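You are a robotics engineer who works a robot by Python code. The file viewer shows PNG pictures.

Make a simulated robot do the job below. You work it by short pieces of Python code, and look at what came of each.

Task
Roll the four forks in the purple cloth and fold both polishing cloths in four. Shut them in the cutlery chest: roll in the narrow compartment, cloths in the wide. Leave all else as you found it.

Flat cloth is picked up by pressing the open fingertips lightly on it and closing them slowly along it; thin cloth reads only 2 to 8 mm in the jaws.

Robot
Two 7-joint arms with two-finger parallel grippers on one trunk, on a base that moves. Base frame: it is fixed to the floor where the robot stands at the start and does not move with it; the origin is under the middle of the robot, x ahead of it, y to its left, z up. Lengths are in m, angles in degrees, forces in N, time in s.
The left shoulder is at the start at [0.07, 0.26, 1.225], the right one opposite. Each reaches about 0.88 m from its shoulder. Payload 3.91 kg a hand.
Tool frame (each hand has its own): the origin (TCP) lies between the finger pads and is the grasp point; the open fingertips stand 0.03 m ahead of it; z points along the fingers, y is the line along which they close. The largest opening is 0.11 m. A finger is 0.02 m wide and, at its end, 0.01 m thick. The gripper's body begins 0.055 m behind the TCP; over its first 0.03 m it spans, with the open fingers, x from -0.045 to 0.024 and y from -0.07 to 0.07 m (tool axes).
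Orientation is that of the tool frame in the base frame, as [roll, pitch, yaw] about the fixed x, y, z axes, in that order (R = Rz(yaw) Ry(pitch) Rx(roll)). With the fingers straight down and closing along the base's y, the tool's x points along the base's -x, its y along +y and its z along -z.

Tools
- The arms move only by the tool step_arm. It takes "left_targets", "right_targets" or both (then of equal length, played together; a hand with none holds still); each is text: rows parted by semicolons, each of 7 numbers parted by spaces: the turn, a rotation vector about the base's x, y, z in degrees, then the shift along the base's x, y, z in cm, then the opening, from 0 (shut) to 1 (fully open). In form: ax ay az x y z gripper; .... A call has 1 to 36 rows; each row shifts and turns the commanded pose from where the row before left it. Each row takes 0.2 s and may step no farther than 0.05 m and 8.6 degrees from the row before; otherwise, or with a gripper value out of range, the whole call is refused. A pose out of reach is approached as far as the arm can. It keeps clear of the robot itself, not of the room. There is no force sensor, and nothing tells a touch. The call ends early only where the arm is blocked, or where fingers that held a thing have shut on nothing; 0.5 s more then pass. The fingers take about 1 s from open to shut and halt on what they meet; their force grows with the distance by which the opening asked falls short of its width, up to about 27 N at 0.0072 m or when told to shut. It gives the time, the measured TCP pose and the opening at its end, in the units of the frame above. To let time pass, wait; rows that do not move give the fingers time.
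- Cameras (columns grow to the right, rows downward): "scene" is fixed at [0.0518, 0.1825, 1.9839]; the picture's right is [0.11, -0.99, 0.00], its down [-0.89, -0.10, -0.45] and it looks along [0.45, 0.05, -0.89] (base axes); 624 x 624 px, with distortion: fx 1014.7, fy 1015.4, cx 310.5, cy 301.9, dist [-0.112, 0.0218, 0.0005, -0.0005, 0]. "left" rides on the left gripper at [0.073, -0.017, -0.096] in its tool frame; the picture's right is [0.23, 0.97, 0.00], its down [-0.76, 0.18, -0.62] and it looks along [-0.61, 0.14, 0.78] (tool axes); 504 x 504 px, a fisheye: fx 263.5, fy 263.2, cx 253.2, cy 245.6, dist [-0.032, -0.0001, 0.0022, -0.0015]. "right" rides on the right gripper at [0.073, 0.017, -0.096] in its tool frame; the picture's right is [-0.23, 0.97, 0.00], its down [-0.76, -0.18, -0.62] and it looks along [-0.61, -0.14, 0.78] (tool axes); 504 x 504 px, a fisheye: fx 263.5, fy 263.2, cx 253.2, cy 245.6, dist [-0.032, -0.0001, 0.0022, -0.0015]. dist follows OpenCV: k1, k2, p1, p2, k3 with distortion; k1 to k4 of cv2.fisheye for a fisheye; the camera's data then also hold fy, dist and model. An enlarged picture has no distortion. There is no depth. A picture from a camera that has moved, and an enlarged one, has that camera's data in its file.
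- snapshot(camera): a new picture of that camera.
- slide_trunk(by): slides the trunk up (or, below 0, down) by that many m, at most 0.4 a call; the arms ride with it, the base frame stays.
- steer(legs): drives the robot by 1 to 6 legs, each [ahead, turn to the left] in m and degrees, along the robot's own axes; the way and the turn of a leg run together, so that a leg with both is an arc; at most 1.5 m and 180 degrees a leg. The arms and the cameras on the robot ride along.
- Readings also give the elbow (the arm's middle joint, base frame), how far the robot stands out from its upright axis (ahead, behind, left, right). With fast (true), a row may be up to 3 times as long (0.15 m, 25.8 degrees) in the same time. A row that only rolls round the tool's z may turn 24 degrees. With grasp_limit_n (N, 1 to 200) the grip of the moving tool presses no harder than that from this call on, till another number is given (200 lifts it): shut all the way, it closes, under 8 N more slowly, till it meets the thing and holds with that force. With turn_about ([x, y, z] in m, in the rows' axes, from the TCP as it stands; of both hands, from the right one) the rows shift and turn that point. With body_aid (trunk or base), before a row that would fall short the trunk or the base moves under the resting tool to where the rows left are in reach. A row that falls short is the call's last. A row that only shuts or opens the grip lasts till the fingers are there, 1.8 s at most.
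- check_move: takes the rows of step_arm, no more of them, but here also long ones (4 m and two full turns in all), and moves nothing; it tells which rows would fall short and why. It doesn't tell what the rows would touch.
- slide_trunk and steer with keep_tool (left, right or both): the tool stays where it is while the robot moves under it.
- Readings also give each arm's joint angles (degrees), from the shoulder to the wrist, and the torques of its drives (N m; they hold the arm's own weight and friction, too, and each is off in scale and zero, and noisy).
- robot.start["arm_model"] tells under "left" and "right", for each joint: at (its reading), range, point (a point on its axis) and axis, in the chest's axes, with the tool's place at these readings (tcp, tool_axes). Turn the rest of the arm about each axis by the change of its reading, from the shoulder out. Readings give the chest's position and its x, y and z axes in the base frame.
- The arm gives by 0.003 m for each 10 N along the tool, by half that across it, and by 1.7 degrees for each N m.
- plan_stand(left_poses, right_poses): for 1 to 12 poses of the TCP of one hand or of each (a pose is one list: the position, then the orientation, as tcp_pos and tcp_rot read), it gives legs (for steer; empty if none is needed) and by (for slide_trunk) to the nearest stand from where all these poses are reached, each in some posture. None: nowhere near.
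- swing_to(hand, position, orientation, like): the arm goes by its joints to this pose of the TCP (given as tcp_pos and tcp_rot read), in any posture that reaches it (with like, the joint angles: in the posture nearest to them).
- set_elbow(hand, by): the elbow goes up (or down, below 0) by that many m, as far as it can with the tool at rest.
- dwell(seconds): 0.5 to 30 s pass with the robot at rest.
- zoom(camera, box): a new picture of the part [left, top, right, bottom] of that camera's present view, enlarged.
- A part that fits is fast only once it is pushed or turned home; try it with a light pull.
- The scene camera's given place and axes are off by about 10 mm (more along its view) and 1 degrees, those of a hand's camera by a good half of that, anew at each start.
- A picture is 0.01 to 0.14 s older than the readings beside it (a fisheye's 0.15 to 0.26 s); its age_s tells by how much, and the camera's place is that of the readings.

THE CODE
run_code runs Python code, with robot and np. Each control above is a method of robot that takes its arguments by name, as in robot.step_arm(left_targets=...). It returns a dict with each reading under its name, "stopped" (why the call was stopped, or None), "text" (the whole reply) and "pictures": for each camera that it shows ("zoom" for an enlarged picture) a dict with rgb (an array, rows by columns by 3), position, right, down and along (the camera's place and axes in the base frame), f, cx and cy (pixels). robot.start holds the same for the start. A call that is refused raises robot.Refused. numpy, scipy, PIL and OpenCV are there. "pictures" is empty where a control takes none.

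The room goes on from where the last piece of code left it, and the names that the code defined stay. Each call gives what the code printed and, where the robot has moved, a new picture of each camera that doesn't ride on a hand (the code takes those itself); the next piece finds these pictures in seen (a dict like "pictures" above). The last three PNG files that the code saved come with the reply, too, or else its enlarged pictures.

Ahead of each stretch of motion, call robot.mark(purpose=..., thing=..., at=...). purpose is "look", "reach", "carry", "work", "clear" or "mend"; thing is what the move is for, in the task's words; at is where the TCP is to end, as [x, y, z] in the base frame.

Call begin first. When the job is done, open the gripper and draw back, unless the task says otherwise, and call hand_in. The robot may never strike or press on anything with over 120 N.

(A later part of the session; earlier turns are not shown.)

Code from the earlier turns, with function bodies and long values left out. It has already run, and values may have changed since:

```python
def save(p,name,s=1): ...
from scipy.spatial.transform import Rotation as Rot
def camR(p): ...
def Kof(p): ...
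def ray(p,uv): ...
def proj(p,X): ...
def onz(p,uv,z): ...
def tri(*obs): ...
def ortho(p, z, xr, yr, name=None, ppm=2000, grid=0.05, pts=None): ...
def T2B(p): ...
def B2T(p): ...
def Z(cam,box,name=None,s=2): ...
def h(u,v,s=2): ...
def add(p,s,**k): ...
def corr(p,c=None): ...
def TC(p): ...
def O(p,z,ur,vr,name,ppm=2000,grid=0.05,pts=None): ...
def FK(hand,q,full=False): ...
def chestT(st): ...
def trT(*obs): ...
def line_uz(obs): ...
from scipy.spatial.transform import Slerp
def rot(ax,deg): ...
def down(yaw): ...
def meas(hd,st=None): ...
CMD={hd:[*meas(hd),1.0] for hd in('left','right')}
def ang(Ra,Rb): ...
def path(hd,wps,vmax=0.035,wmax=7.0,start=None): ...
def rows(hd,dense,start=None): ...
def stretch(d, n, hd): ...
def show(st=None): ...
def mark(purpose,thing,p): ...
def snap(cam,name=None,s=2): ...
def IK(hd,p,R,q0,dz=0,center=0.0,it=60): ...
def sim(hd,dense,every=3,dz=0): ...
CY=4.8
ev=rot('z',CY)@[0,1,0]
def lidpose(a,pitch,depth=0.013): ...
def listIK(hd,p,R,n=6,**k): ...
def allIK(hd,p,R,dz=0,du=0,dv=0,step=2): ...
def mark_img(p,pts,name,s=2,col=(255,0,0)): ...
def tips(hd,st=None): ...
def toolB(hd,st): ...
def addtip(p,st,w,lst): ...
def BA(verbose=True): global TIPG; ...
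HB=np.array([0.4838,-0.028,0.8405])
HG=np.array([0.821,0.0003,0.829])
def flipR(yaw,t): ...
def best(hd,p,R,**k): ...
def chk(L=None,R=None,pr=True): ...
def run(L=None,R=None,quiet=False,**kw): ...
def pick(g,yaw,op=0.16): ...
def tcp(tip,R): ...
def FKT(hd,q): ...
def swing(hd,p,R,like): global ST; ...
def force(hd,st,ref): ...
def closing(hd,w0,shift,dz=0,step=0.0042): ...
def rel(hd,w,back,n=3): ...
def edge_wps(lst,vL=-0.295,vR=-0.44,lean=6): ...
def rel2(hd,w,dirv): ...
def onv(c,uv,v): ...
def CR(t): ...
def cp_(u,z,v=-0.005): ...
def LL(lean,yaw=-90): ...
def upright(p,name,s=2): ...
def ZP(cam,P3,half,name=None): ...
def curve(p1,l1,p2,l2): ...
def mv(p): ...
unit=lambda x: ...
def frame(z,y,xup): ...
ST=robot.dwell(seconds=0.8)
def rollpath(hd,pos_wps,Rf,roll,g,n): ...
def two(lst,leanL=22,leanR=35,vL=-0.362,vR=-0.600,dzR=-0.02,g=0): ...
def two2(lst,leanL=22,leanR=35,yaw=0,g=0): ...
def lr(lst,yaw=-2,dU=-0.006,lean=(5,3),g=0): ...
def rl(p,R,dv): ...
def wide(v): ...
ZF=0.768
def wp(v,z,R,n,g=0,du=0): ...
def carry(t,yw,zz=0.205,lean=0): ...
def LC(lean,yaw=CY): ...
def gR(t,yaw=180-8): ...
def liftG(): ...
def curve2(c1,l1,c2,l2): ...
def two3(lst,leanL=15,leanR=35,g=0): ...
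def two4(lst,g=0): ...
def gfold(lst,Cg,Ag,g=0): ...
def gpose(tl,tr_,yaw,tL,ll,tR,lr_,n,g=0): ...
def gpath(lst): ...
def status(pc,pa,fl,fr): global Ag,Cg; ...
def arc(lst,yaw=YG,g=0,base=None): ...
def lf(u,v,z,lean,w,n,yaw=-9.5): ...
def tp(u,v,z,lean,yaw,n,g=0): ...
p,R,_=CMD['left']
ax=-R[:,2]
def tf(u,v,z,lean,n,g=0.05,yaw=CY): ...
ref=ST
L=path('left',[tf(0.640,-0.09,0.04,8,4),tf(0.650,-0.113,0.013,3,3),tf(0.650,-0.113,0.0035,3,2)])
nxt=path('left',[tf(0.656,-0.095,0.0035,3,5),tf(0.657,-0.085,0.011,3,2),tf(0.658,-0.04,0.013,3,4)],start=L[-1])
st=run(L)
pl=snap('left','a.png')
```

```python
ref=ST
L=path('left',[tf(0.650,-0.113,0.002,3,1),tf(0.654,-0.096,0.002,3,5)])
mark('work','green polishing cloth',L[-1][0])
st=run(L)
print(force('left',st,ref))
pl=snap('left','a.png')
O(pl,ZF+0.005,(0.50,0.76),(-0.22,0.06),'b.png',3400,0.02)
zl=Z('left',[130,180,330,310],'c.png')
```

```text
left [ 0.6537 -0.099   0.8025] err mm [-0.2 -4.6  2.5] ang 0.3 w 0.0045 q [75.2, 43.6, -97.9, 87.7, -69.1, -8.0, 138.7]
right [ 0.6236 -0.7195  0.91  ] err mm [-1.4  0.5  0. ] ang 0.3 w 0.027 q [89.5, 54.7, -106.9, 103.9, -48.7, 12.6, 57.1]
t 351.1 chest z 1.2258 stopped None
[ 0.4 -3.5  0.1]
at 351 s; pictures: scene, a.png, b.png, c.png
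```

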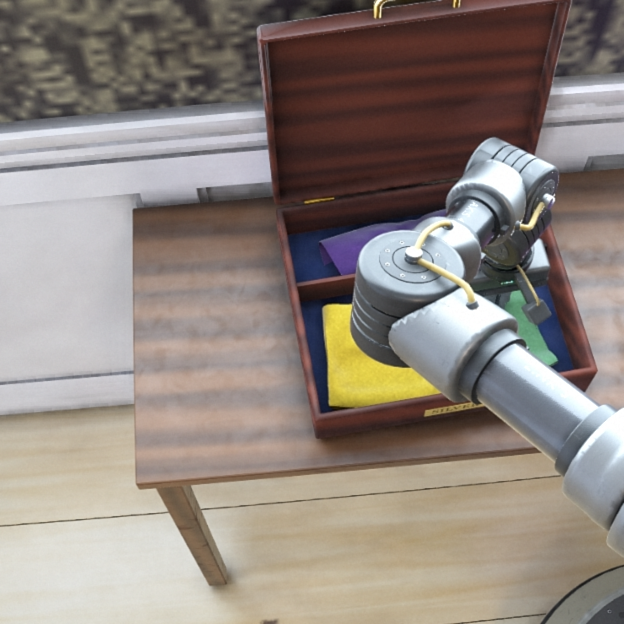

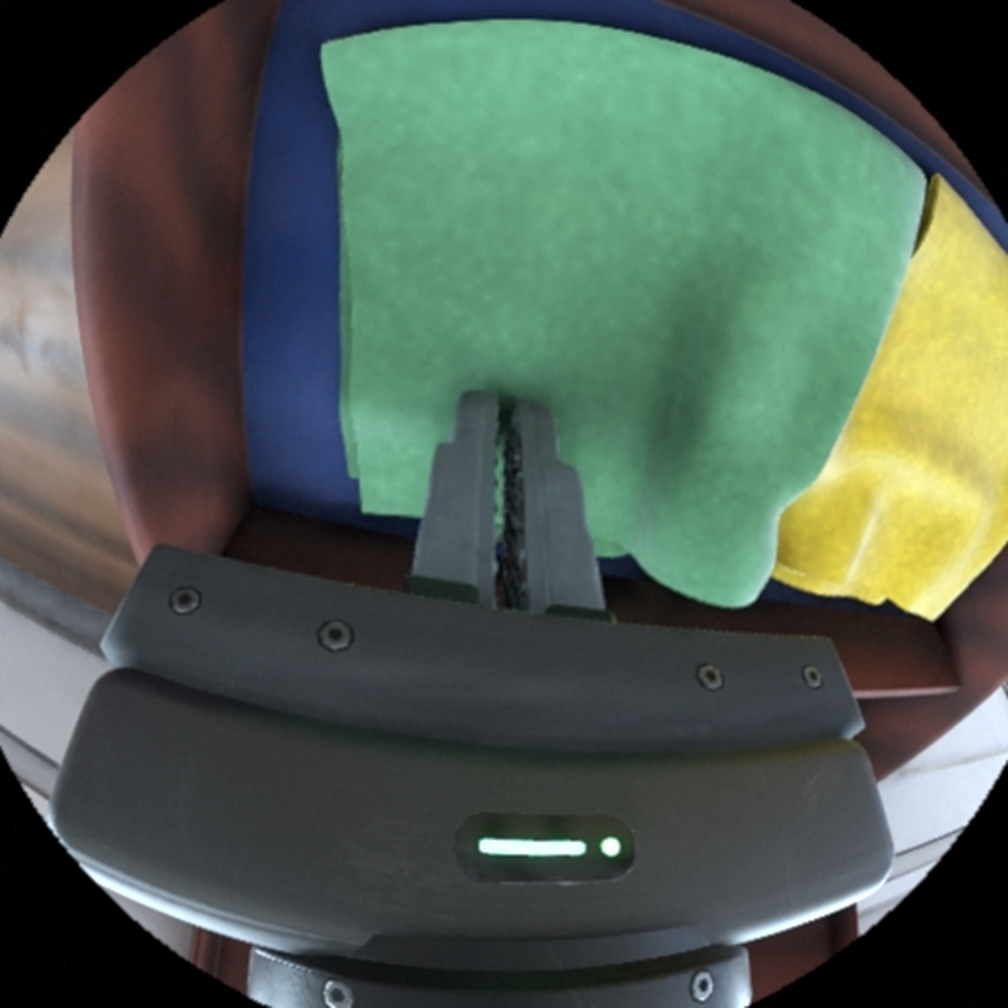

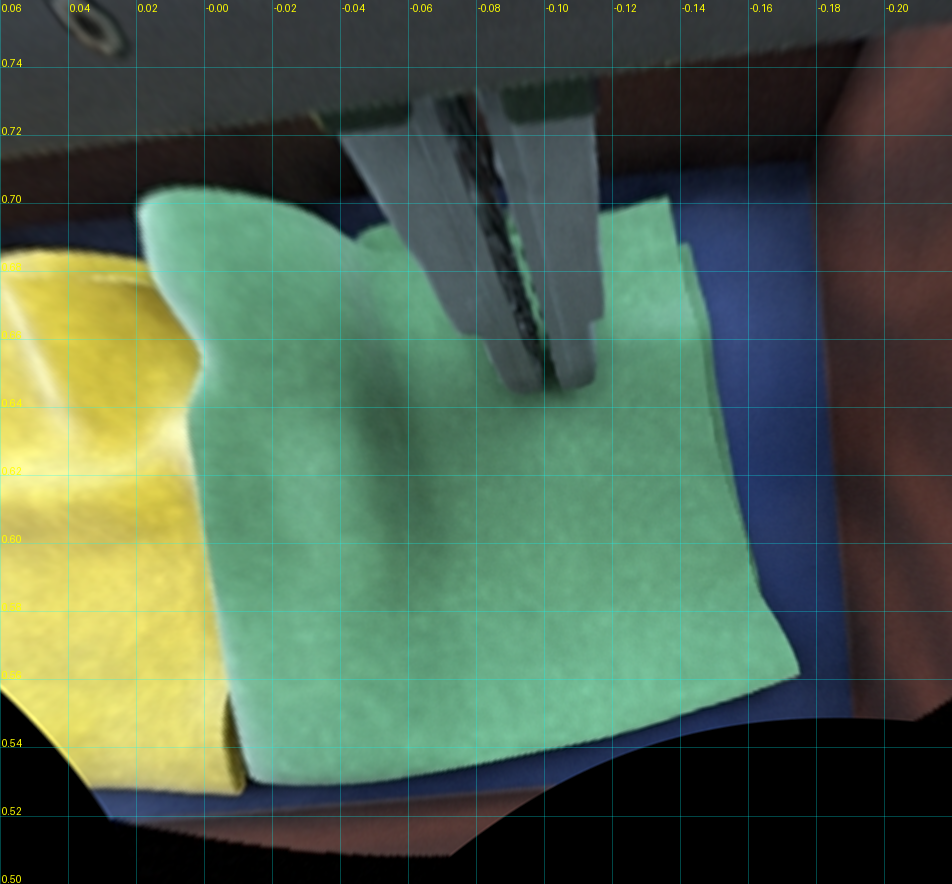

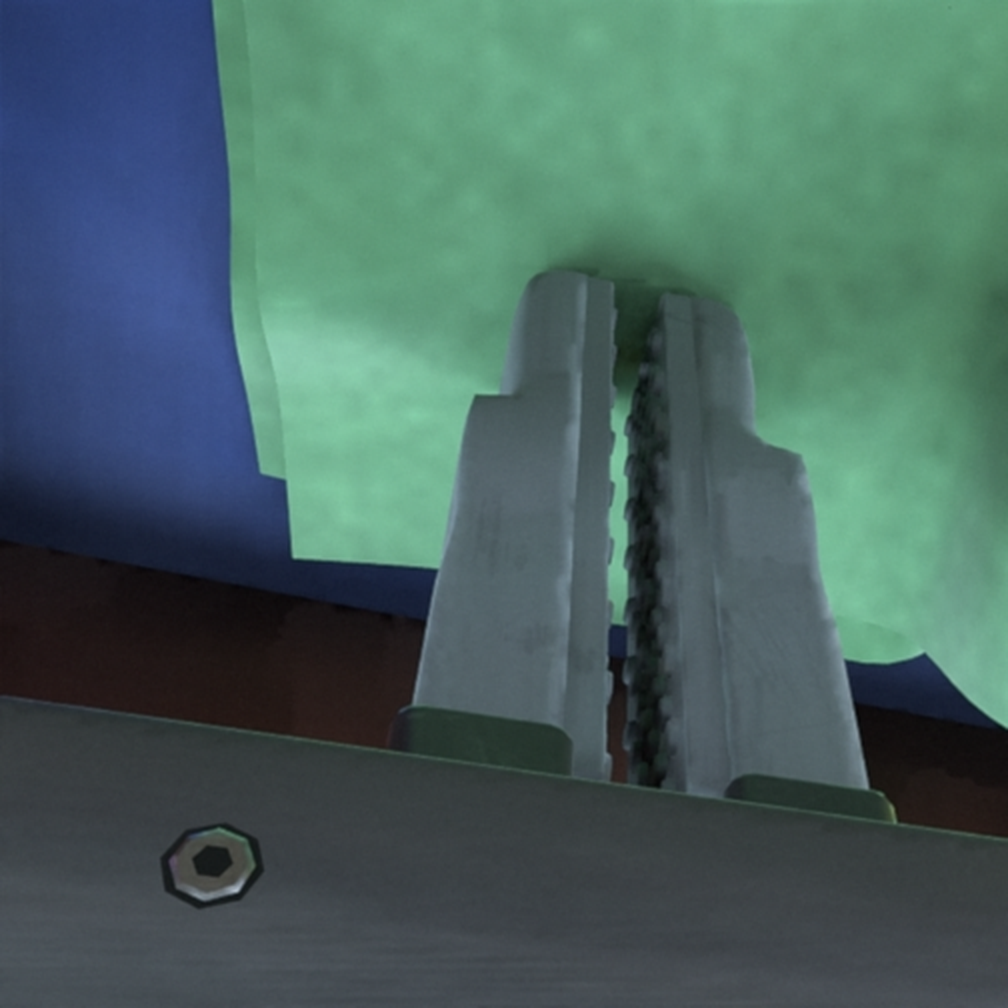

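```python
L=path('left',[tf(0.648,-0.110,0.002,3,4),tf(0.648,-0.110,0.012,3,2),tf(0.640,-0.075,0.075,10,4,g=0.15)])
mark('mend','green polishing cloth',L[3][0])
st=run(L)
pl=snap('left','a.png')
O(pl,ZF+0.005,(0.50,0.76),(-0.22,0.16),'b.png',2800,0.02)
zl=Z('left',[120,130,300,290],'c.png')
```

```text
left [ 0.6391 -0.0721  0.8724] err mm [-0.5 -2.2 -0.1] ang 0.3 w 0.0168 q [81.3, 53.7, -94.8, 96.8, -71.5, 0.0, 138.3]
right [ 0.624  -0.7185  0.9101] err mm [-1.   1.5  0.1] ang 0.4 w 0.027 q [89.6, 54.8, -106.9, 104.0, -48.8, 12.7, 57.2]
t 353.4 chest z 1.2244 stopped None
at 353 s; pictures: scene, a.png, b.png, c.png
```

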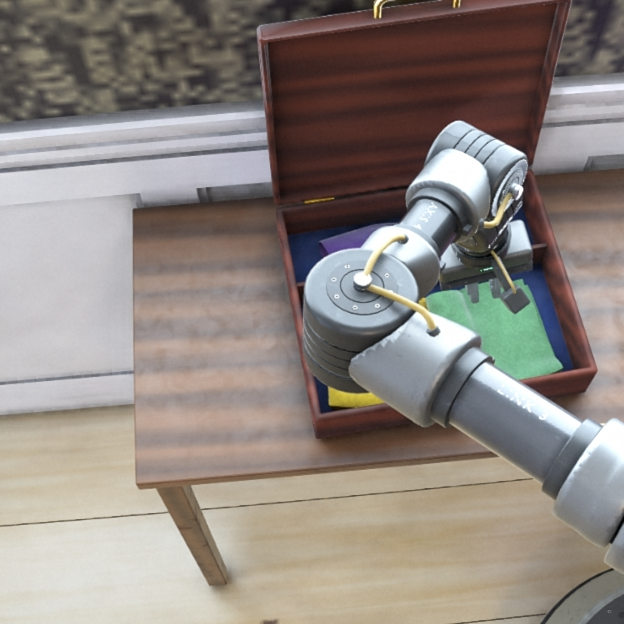

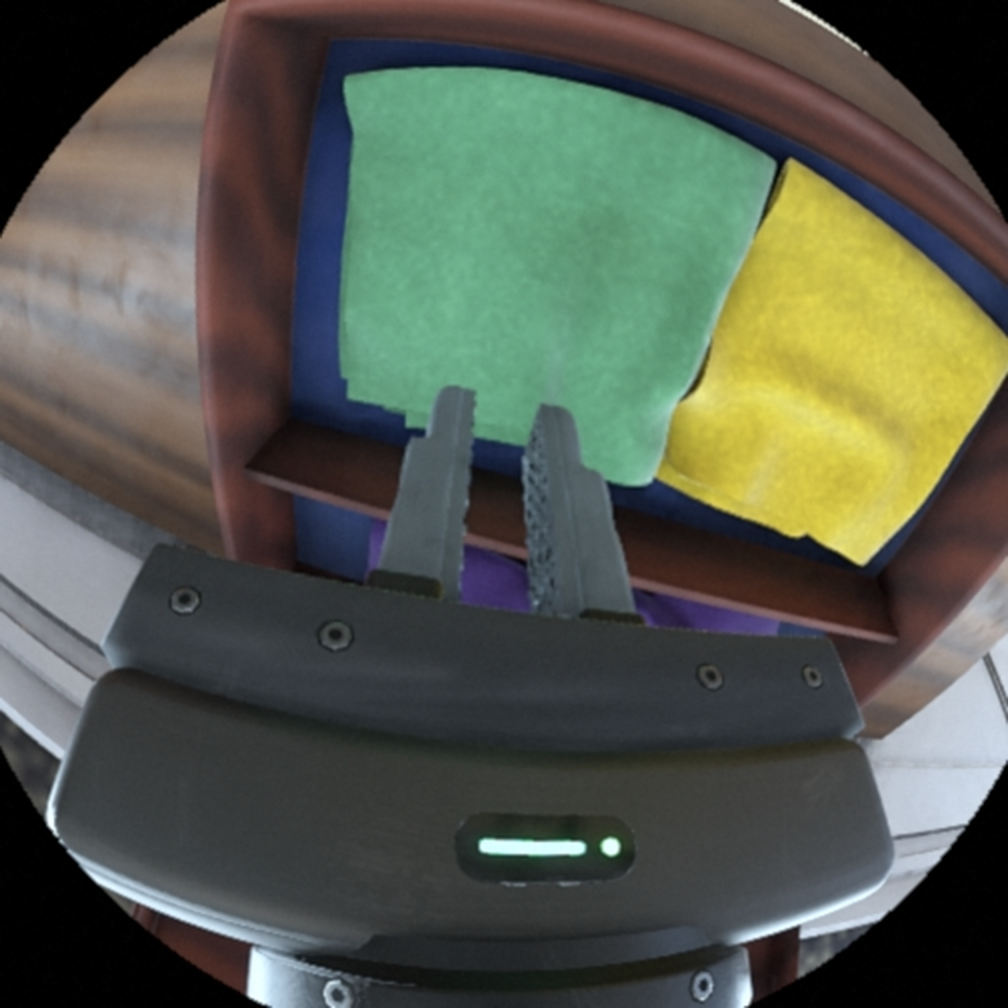

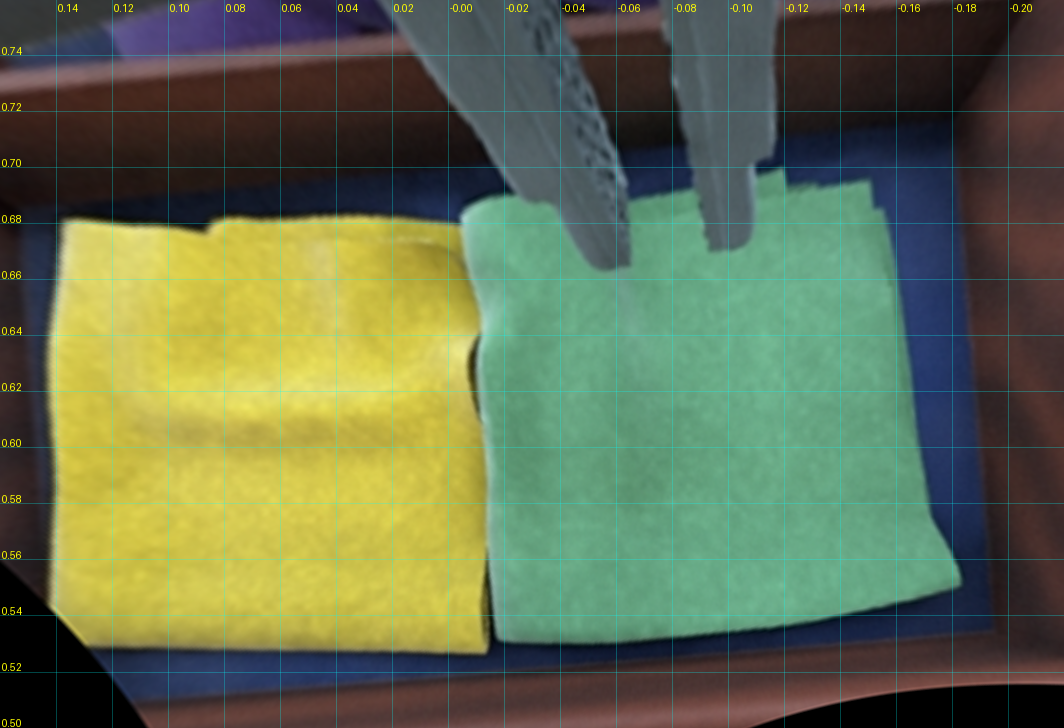

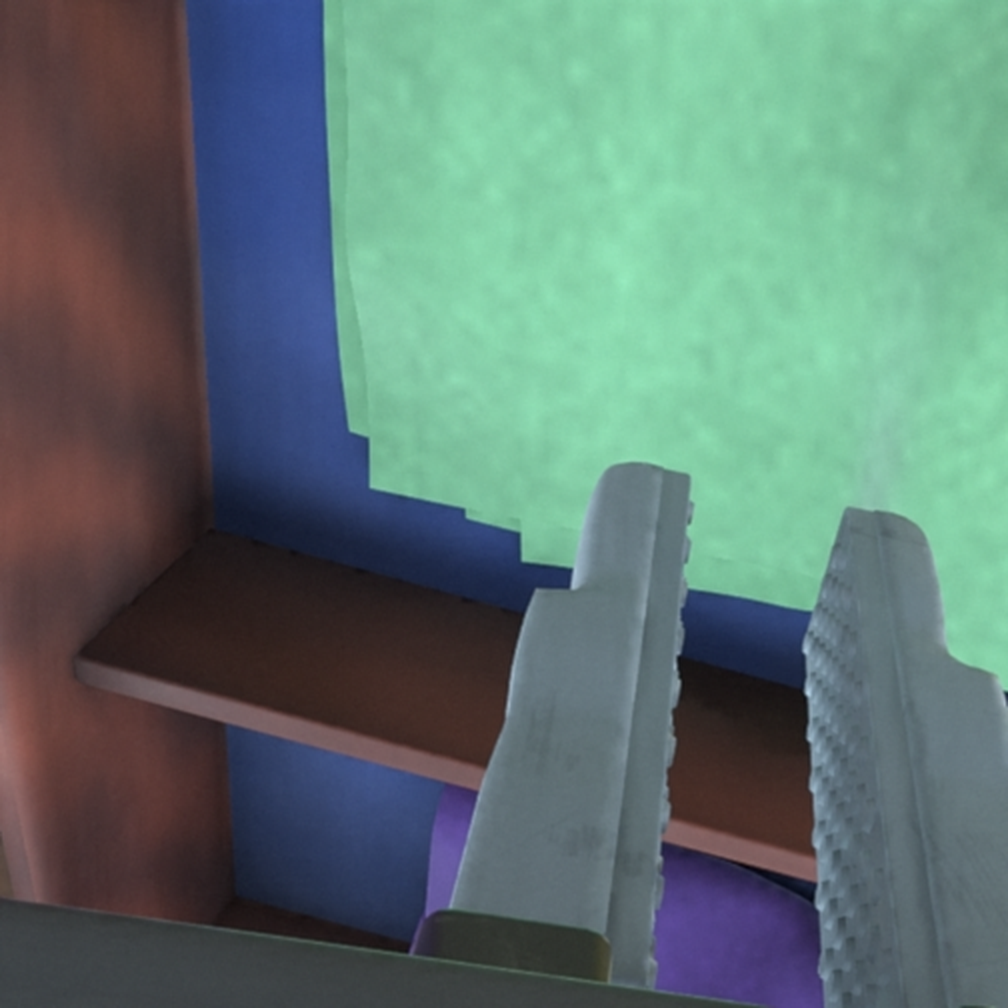

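```python
print(HB,HG,CY)
print(ST['text'])
for a in(93,92,80,60,40,20,5,0):
    p,R=lidpose(a,88-23*a/90,0.015)[:2]
    print(a,np.round(p,3),np.round(R[:,2],2),np.round(R[:,0],2),np.round(R[:,1],2))
zs=Z('scene',[330,0,510,120],'a.png')
```

```text
[ 0.4838 -0.028   0.8405] [0.821  0.0003 0.829 ] 4.8
clock: 353.4
left_tcp_pos: [0.6406, 0.0568, 0.8724]
left_tcp_rot: [-170.2, 0.0, -163.9]
left_width: 0.0168
left_joint angles: [81.3, 53.7, -94.8, 96.8, -71.5, 0.0, 138.3]
left_joint torques: [20.82, 1.96, 8.22, 0.0, -0.03, 0.07, 0.11]
left_elbow: [0.422, 0.201, 1.184]
right_tcp_pos: [0.7547, -0.5797, 0.9101]
right_tcp_rot: [179.7, 29.7, -86.7]
right_width: 0.027
right_joint angles: [89.6, 54.8, -106.9, 104.0, -48.8, 12.7, 57.2]
right_joint torques: [17.38, 0.91, 7.74, 0.56, 0.33, 0.12, -0.07]
right_elbow: [0.612, -0.881, 1.214]
left joints allow a turn about the tool's z of: [320.0, -30.0]
trunk travel left (down, up): [-0.735, 0.205]
robot x, y, heading: [0.2088, -0.3928, 10.0]
stands out: [0.56, 0.28, 0.62, 0.63]
chest position: [0.207, -0.3919, 1.2244]
chest axes: [[0.9845, 0.1754, 0.0001], [-0.1754, 0.9845, -0.0003], [-0.0002, 0.0003, 1.0]]
93 [0.844 0.002 1.18 ] [ 0.43  0.04 -0.9 ] [-0.08  1.   -0.  ] [0.9  0.08 0.43]
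92 [0.838 0.002 1.18 ] [ 0.43  0.04 -0.9 ] [-0.08  1.   -0.  ] [0.9  0.08 0.43]
80 [ 0.768 -0.004  1.178] [ 0.38  0.03 -0.92] [-0.08  1.   -0.  ] [0.92 0.08 0.38]
60 [ 0.658 -0.013  1.142] [ 0.3   0.02 -0.95] [-0.08  1.   -0.  ] [0.95 0.08 0.3 ]
40 [ 0.567 -0.021  1.07 ] [ 0.21  0.02 -0.98] [-0.08  1.   -0.  ] [0.97 0.08 0.21]
20 [ 0.506 -0.026  0.97 ] [ 0.12  0.01 -0.99] [-0.08  1.   -0.  ] [0.99 0.08 0.12]
5 [ 0.485 -0.028  0.885] [ 0.06  0.   -1.  ] [-0.08  1.   -0.  ] [0.99 0.08 0.06]
0 [ 0.483 -0.028  0.855] [ 0.03  0.   -1.  ] [-0.08  1.   -0.  ] [1.   0.08 0.03]
at 353 s; pictures: a.png
```

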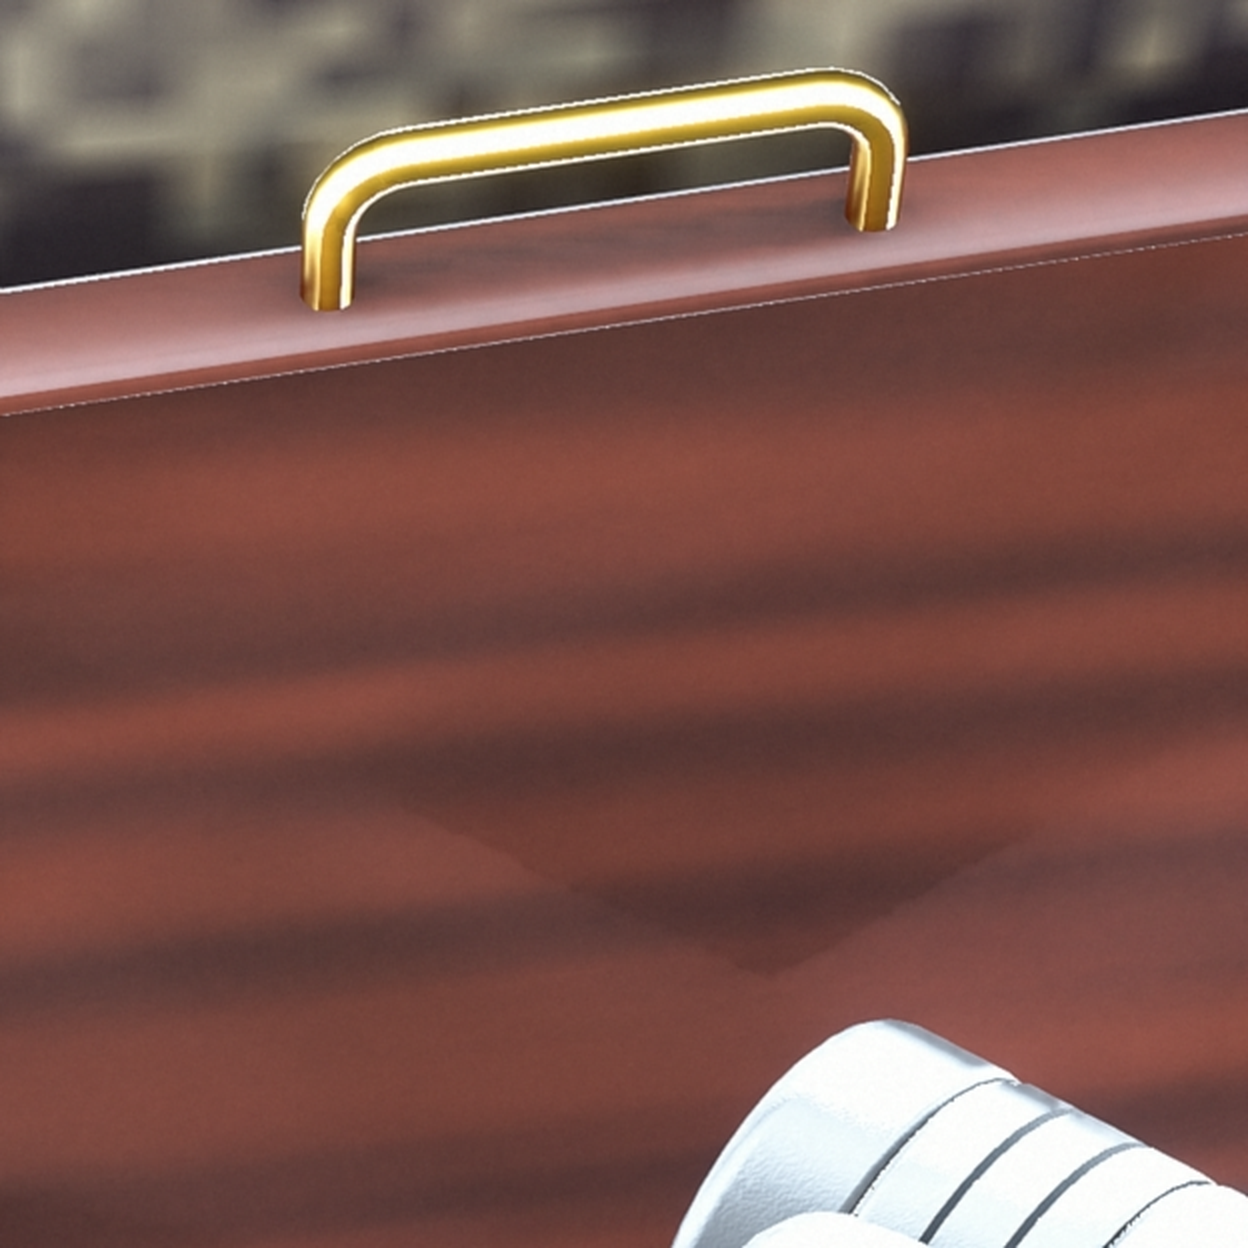

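```python
pp,Rp=lidpose(92.6,62,-0.03)
Rm=Slerp([0,1],Rot.from_matrix([CMD['left'][1],Rp]))
Lup=path('left',[([0.645,-0.05,1.00],Rm(0.28).as_matrix(),0.2,4),([0.70,-0.02,1.18],Rm(0.7).as_matrix(),0.24,6),([0.785,-0.003,1.238],Rm(0.96).as_matrix(),0.24,4),(pp,Rp,0.24,2)])
pg,Rg=lidpose(92.6,62,0.012)
Lin=path('left',[(pg,Rg,0.24,4)],start=Lup[-1])
Lc=[(*lidpose(a,88-26*a/92.6,0.012),0.0) for a in np.linspace(92.6,0,22)[1:]]
print(pp,pg,len(Lup))
print(chk(Lup+Lin+Lc,None,True))
sim('left',Lup+Lin+Lc)
```

```text
[0.81967342 0.00020408 1.21949231] [0.83932207 0.00185402 1.18240851] 16
every row is in reach
True
0 [ 0.64  -0.068  0.887] [  88.   54. -103.   99.  -69.    1.  135.] 0.000 elb [0.46 0.11 1.21]
3 [ 0.645 -0.05   1.   ] [ 113.   53. -117.  107.  -73.    7.  124.] 0.000 elb [0.44 0.11 1.31]
6 [ 0.664 -0.035  1.099] [ 129.   50. -123.  106.  -76.   12.  104.] 0.000 elb [0.42 0.1  1.38]
9 [ 0.7  -0.02  1.18] [ 137.   46. -126.   97.  -77.   15.   79.] 0.000 elb [0.41 0.08 1.42]
12 [ 0.764 -0.006  1.233] [ 135.   41. -124.   79.  -76.   16.   50.] 0.000 elb [0.43 0.06 1.43]
15 [0.82  0.    1.219] [ 127.   38. -119.   65.  -73.   14.   33.] 0.000 elb [0.47 0.04 1.4 ]
18 [0.836 0.002 1.188] [ 122.   38. -116.   62.  -72.   11.   31.] 0.000 elb [0.48 0.04 1.38]
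21 [ 0.788 -0.002  1.183] [ 127.   43. -118.   77.  -73.   10.   39.] 0.000 elb [0.45 0.07 1.39]
24 [ 0.713 -0.009  1.169] [ 133.   50. -122.   96.  -75.   11.   49.] 0.000 elb [0.41 0.1  1.39]
27 [ 0.643 -0.015  1.137] [ 137.   56. -123.  112.  -78.   10.   58.] 0.000 elb [0.38 0.13 1.38]
30 [ 0.582 -0.02   1.09 ] [ 135.   62. -124.  126.  -79.    7.   66.] 0.000 elb [0.36 0.15 1.35]
33 [ 0.534 -0.024  1.03 ] [ 128.   67. -122.  135.  -79.    2.   71.] 0.000 elb [0.36 0.17 1.32]
36 [ 0.501 -0.027  0.96 ] [ 113.   69. -119.  137.  -77.   -7.   72.] 0.000 elb [0.36 0.17 1.27]
39 [ 0.485 -0.028  0.884] [  93.   69. -113.  132.  -72.  -16.   67.] 0.000 elb [0.37 0.17 1.22]
40 [ 0.483 -0.028  0.858] [  86.   68. -111.  129.  -71.  -18.   64.] 0.000 elb [0.38 0.17 1.2 ]
at 353 s; pictures: scene
```

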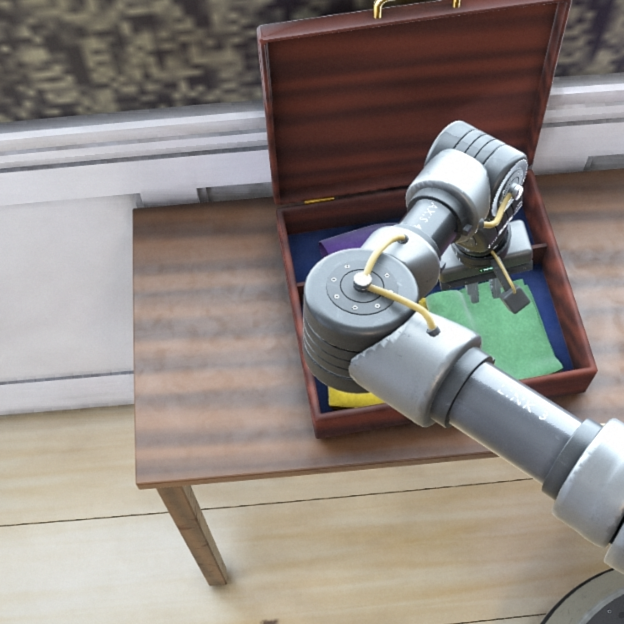

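```python
mark('reach','cutlery chest lid handle',pg)
st=run(Lup)
pl=snap('left','a.png')
zl=Z('left',[180,160,330,310],'b.png')
zs=Z('scene',[270,180,610,440],'c.png')
```

```text
left [ 0.819  -0.002   1.2187] err mm [-0.6 -2.2 -0.8] ang 0.4 w 0.0267 q [130.3, 36.7, -127.6, 67.9, -66.7, 17.7, 37.0]
right [ 0.624  -0.7185  0.9102] err mm [-1.   1.5  0.2] ang 0.4 w 0.027 q [89.5, 54.8, -106.9, 104.0, -48.7, 12.7, 57.1]
t 357.1 chest z 1.2252 stopped None
at 357 s; pictures: scene, a.png, b.png, c.png
```

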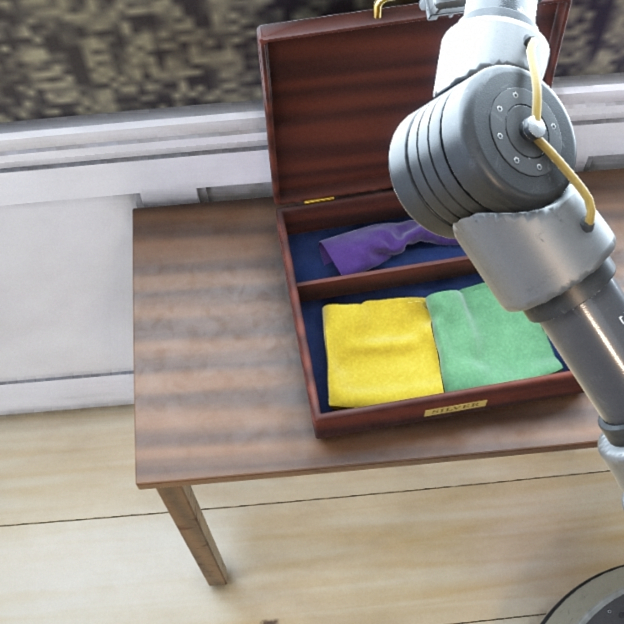

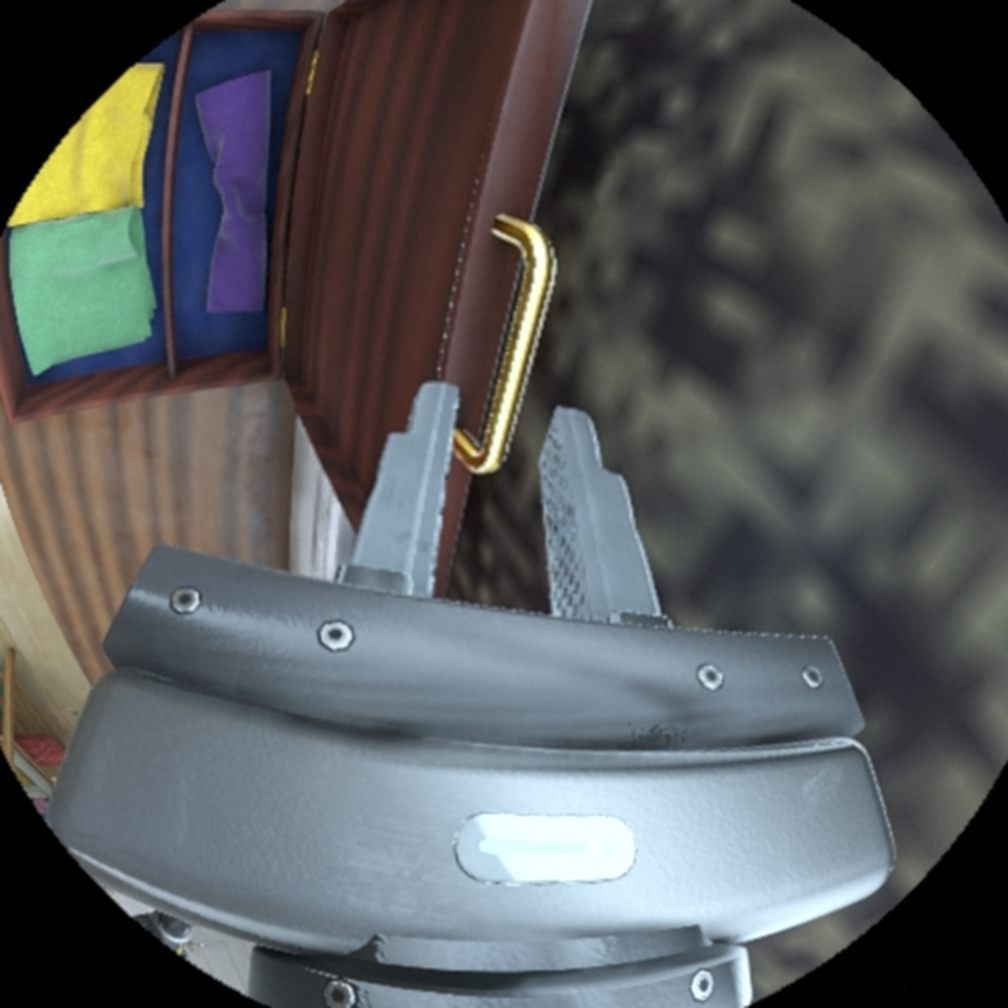

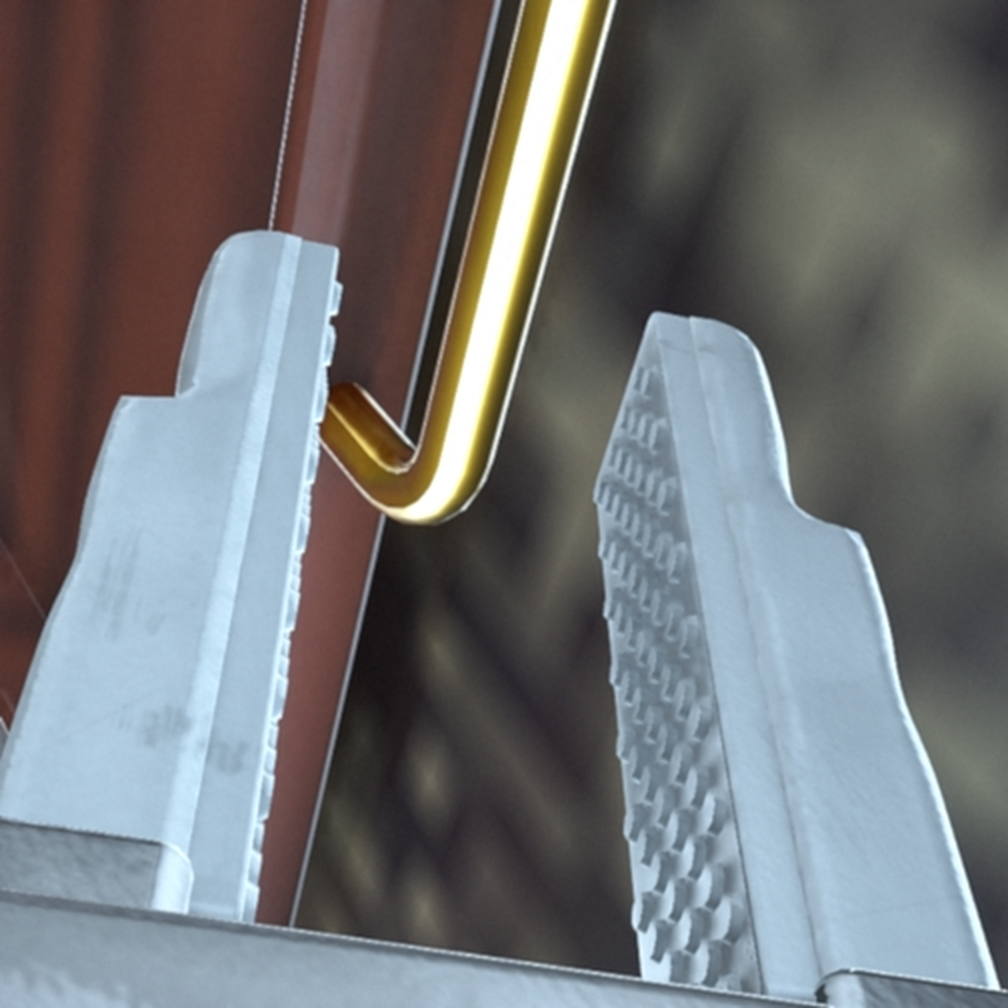

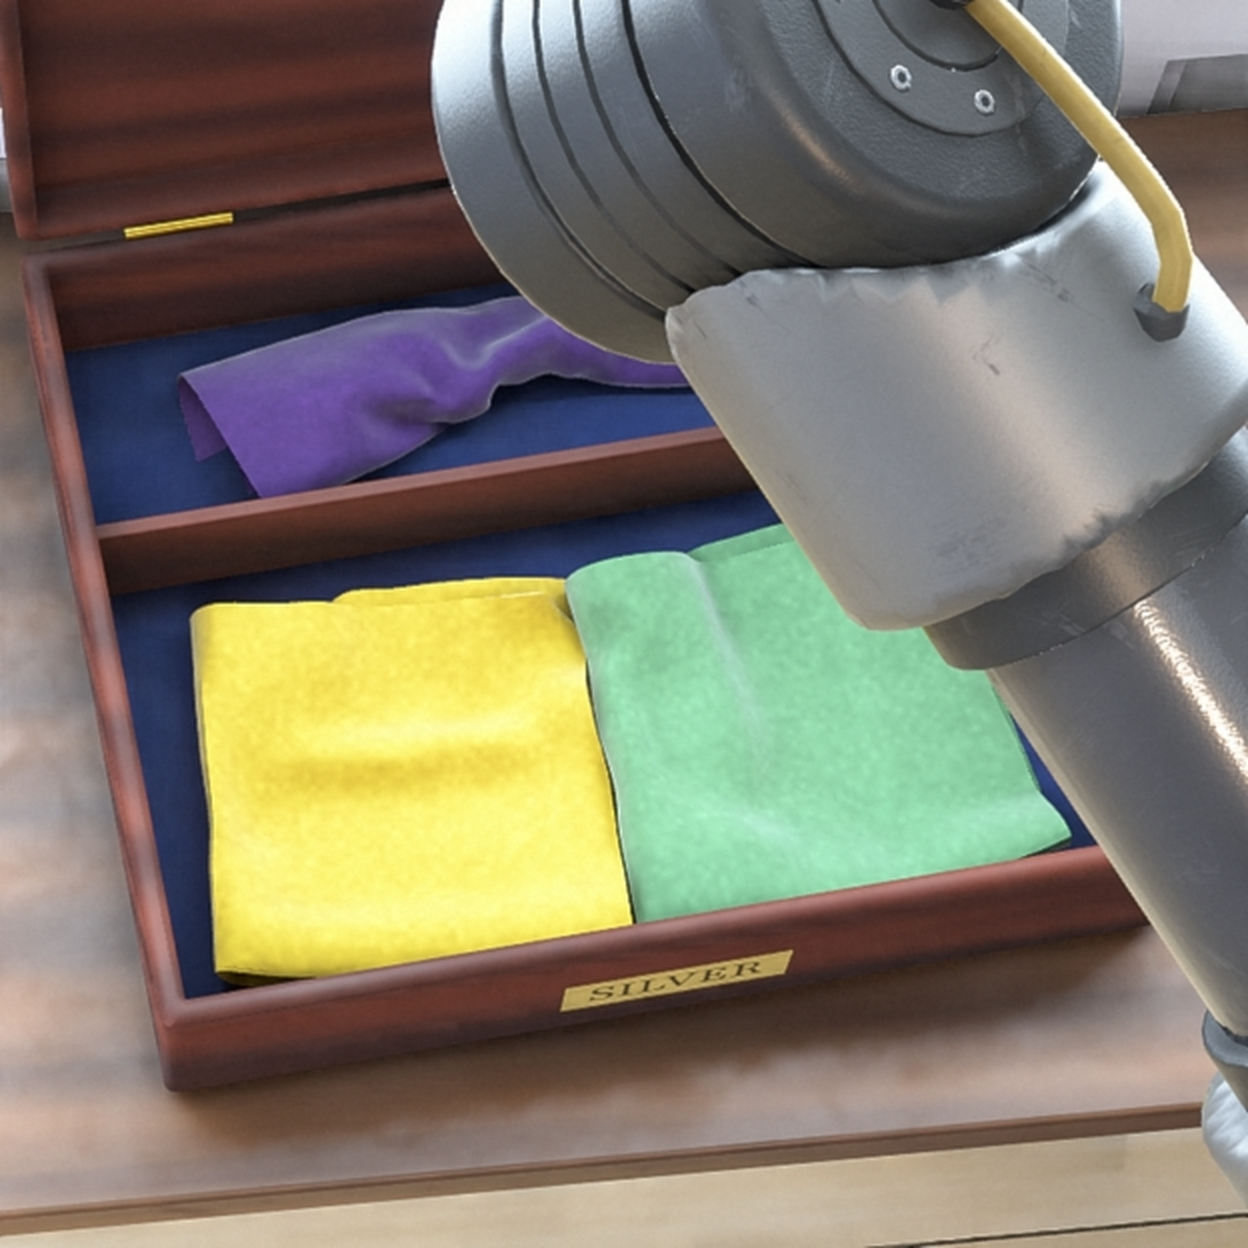

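```python
pts=[HG+rot(ev,a)@(HB-HG)+ev*s for a in(92,94,96) for s in(-0.03,0,0.03)]
mark_img(zl,np.array(pts),'b.png')
# bar centre line in the zoom: (565,5),(470,390)
for q in[(565,5),(512,220),(470,390)]:
    c=TC(zl);P0=onz(c,h(*q),1.25);P1=onz(c,h(*q),1.10)
    ts=np.linspace(0,1,3001);P=P0+ts[:,None]*(P1-P0)
    d=P-HG;d-=np.outer(d@ev,ev);r=np.linalg.norm(d,axis=1);r0=np.linalg.norm(HB-HG)
    i=np.argmin(abs(r-r0))
    aa=np.linspace(85,100,151);B=np.array([rot(ev,a)@(HB-HG) for a in aa])
    print(q,np.round(P[i],4),aa[np.argmin(np.linalg.norm(B-d[i],axis=1))])
zl2=Z('left',[0,20,200,220],'a.png')
zl3=Z('left',[110,170,250,310],'c.png')
```

```text
(565, 5) [0.8498 0.0237 1.1662] 93.2
(512, 220) [0.8518 0.0002 1.1662] 93.3
(470, 390) [ 0.8537 -0.0214  1.1662] 93.3
at 357 s; pictures: b.png, a.png, c.png
```

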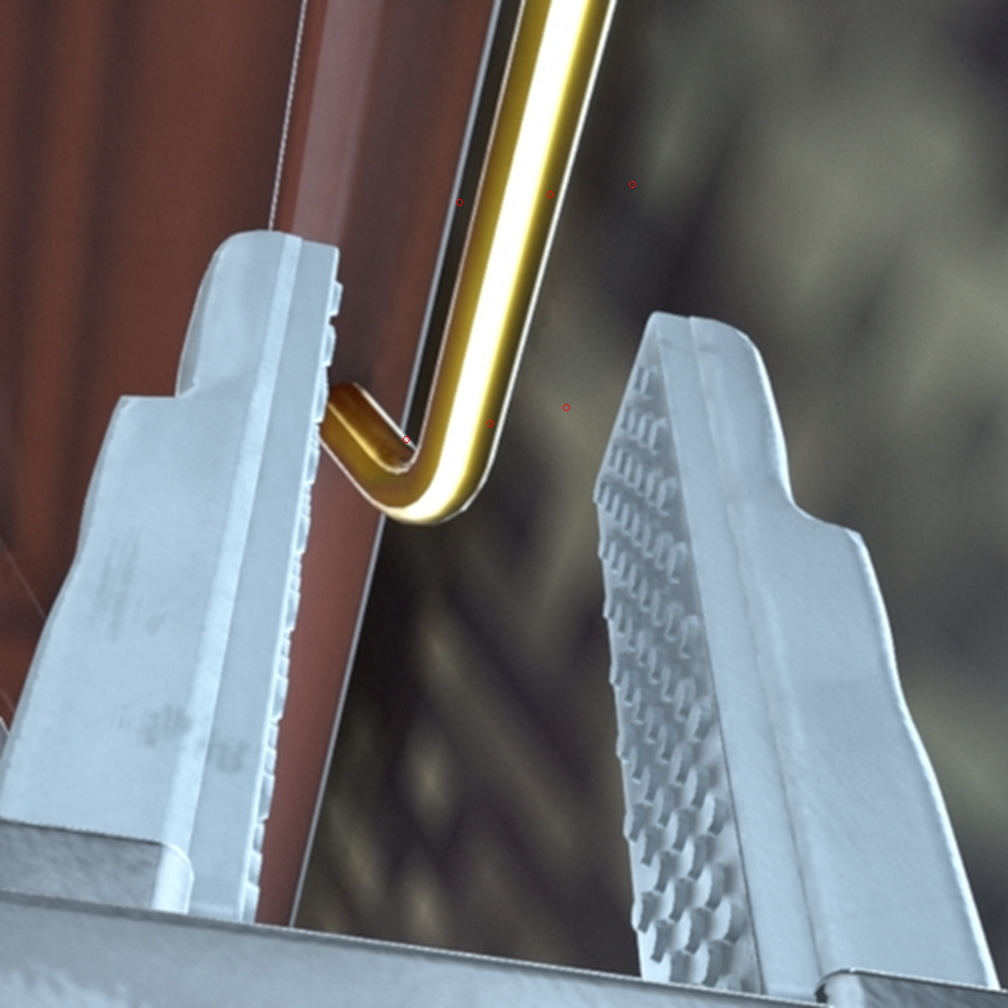

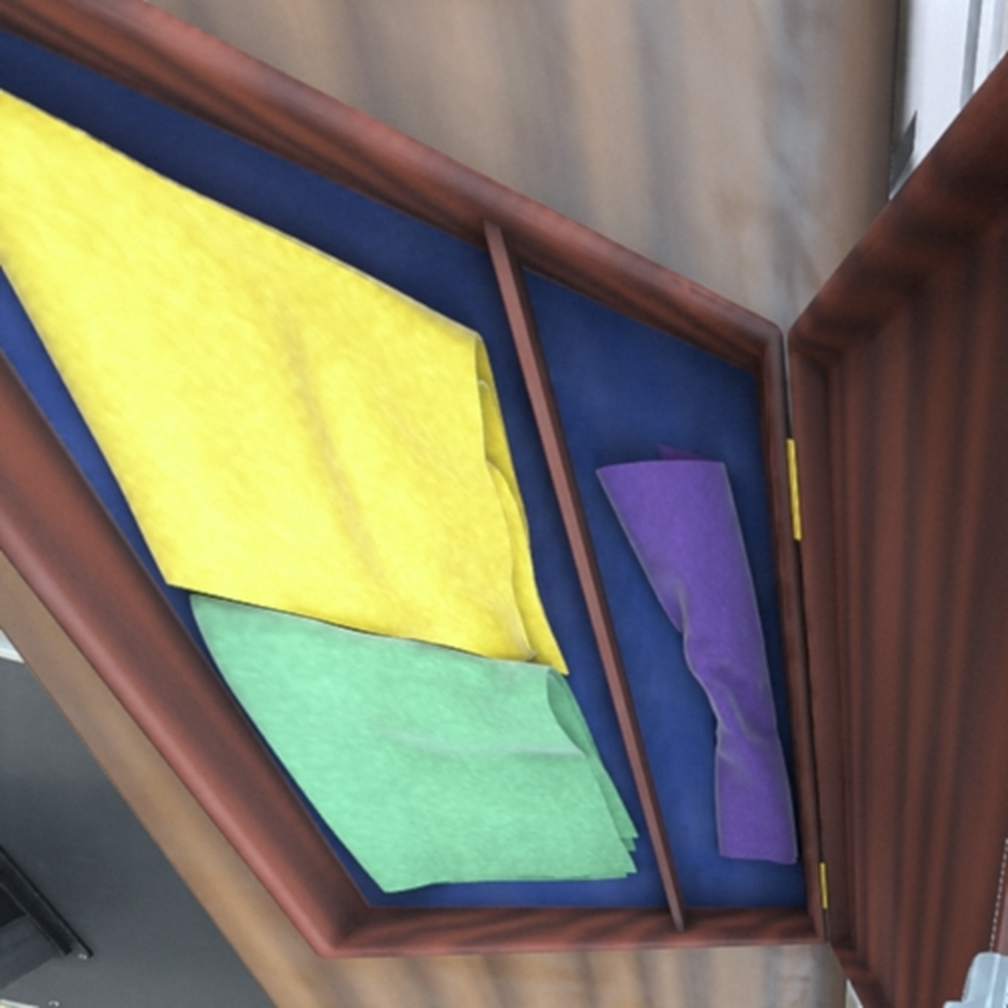

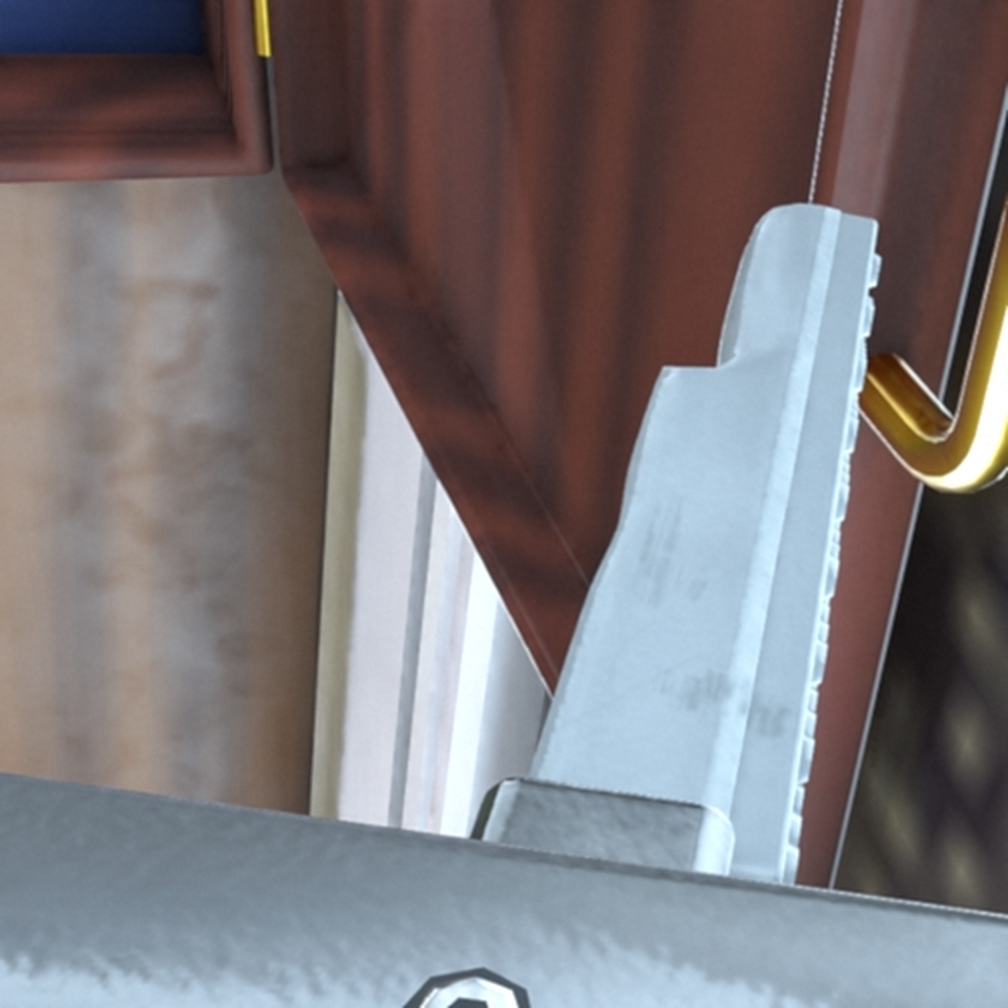

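```python
pg,Rg=lidpose(93.3,62,0.013)
L=path('left',[(pg,Rg,0.24,4)])
L+=[(pg,Rg,0.0)]
mark('reach','cutlery chest lid handle',pg)
st=run(L,grasp_limit_n=20)
zl=Z('left',[180,160,330,310],'b.png')
```

```text
left [ 0.8435 -0.0005  1.1805] err mm [-0.4 -2.7 -0.7] ang 0.4 w 0.0088 q [123.6, 36.1, -124.5, 63.1, -64.9, 15.2, 34.6]
right [ 0.6242 -0.7189  0.9098] err mm [-0.8  1.1 -0.2] ang 0.3 w 0.027 q [89.5, 54.8, -106.9, 104.0, -48.7, 12.7, 57.1]
t 359.4 chest z 1.2251 stopped None
at 359 s; pictures: scene, b.png
```

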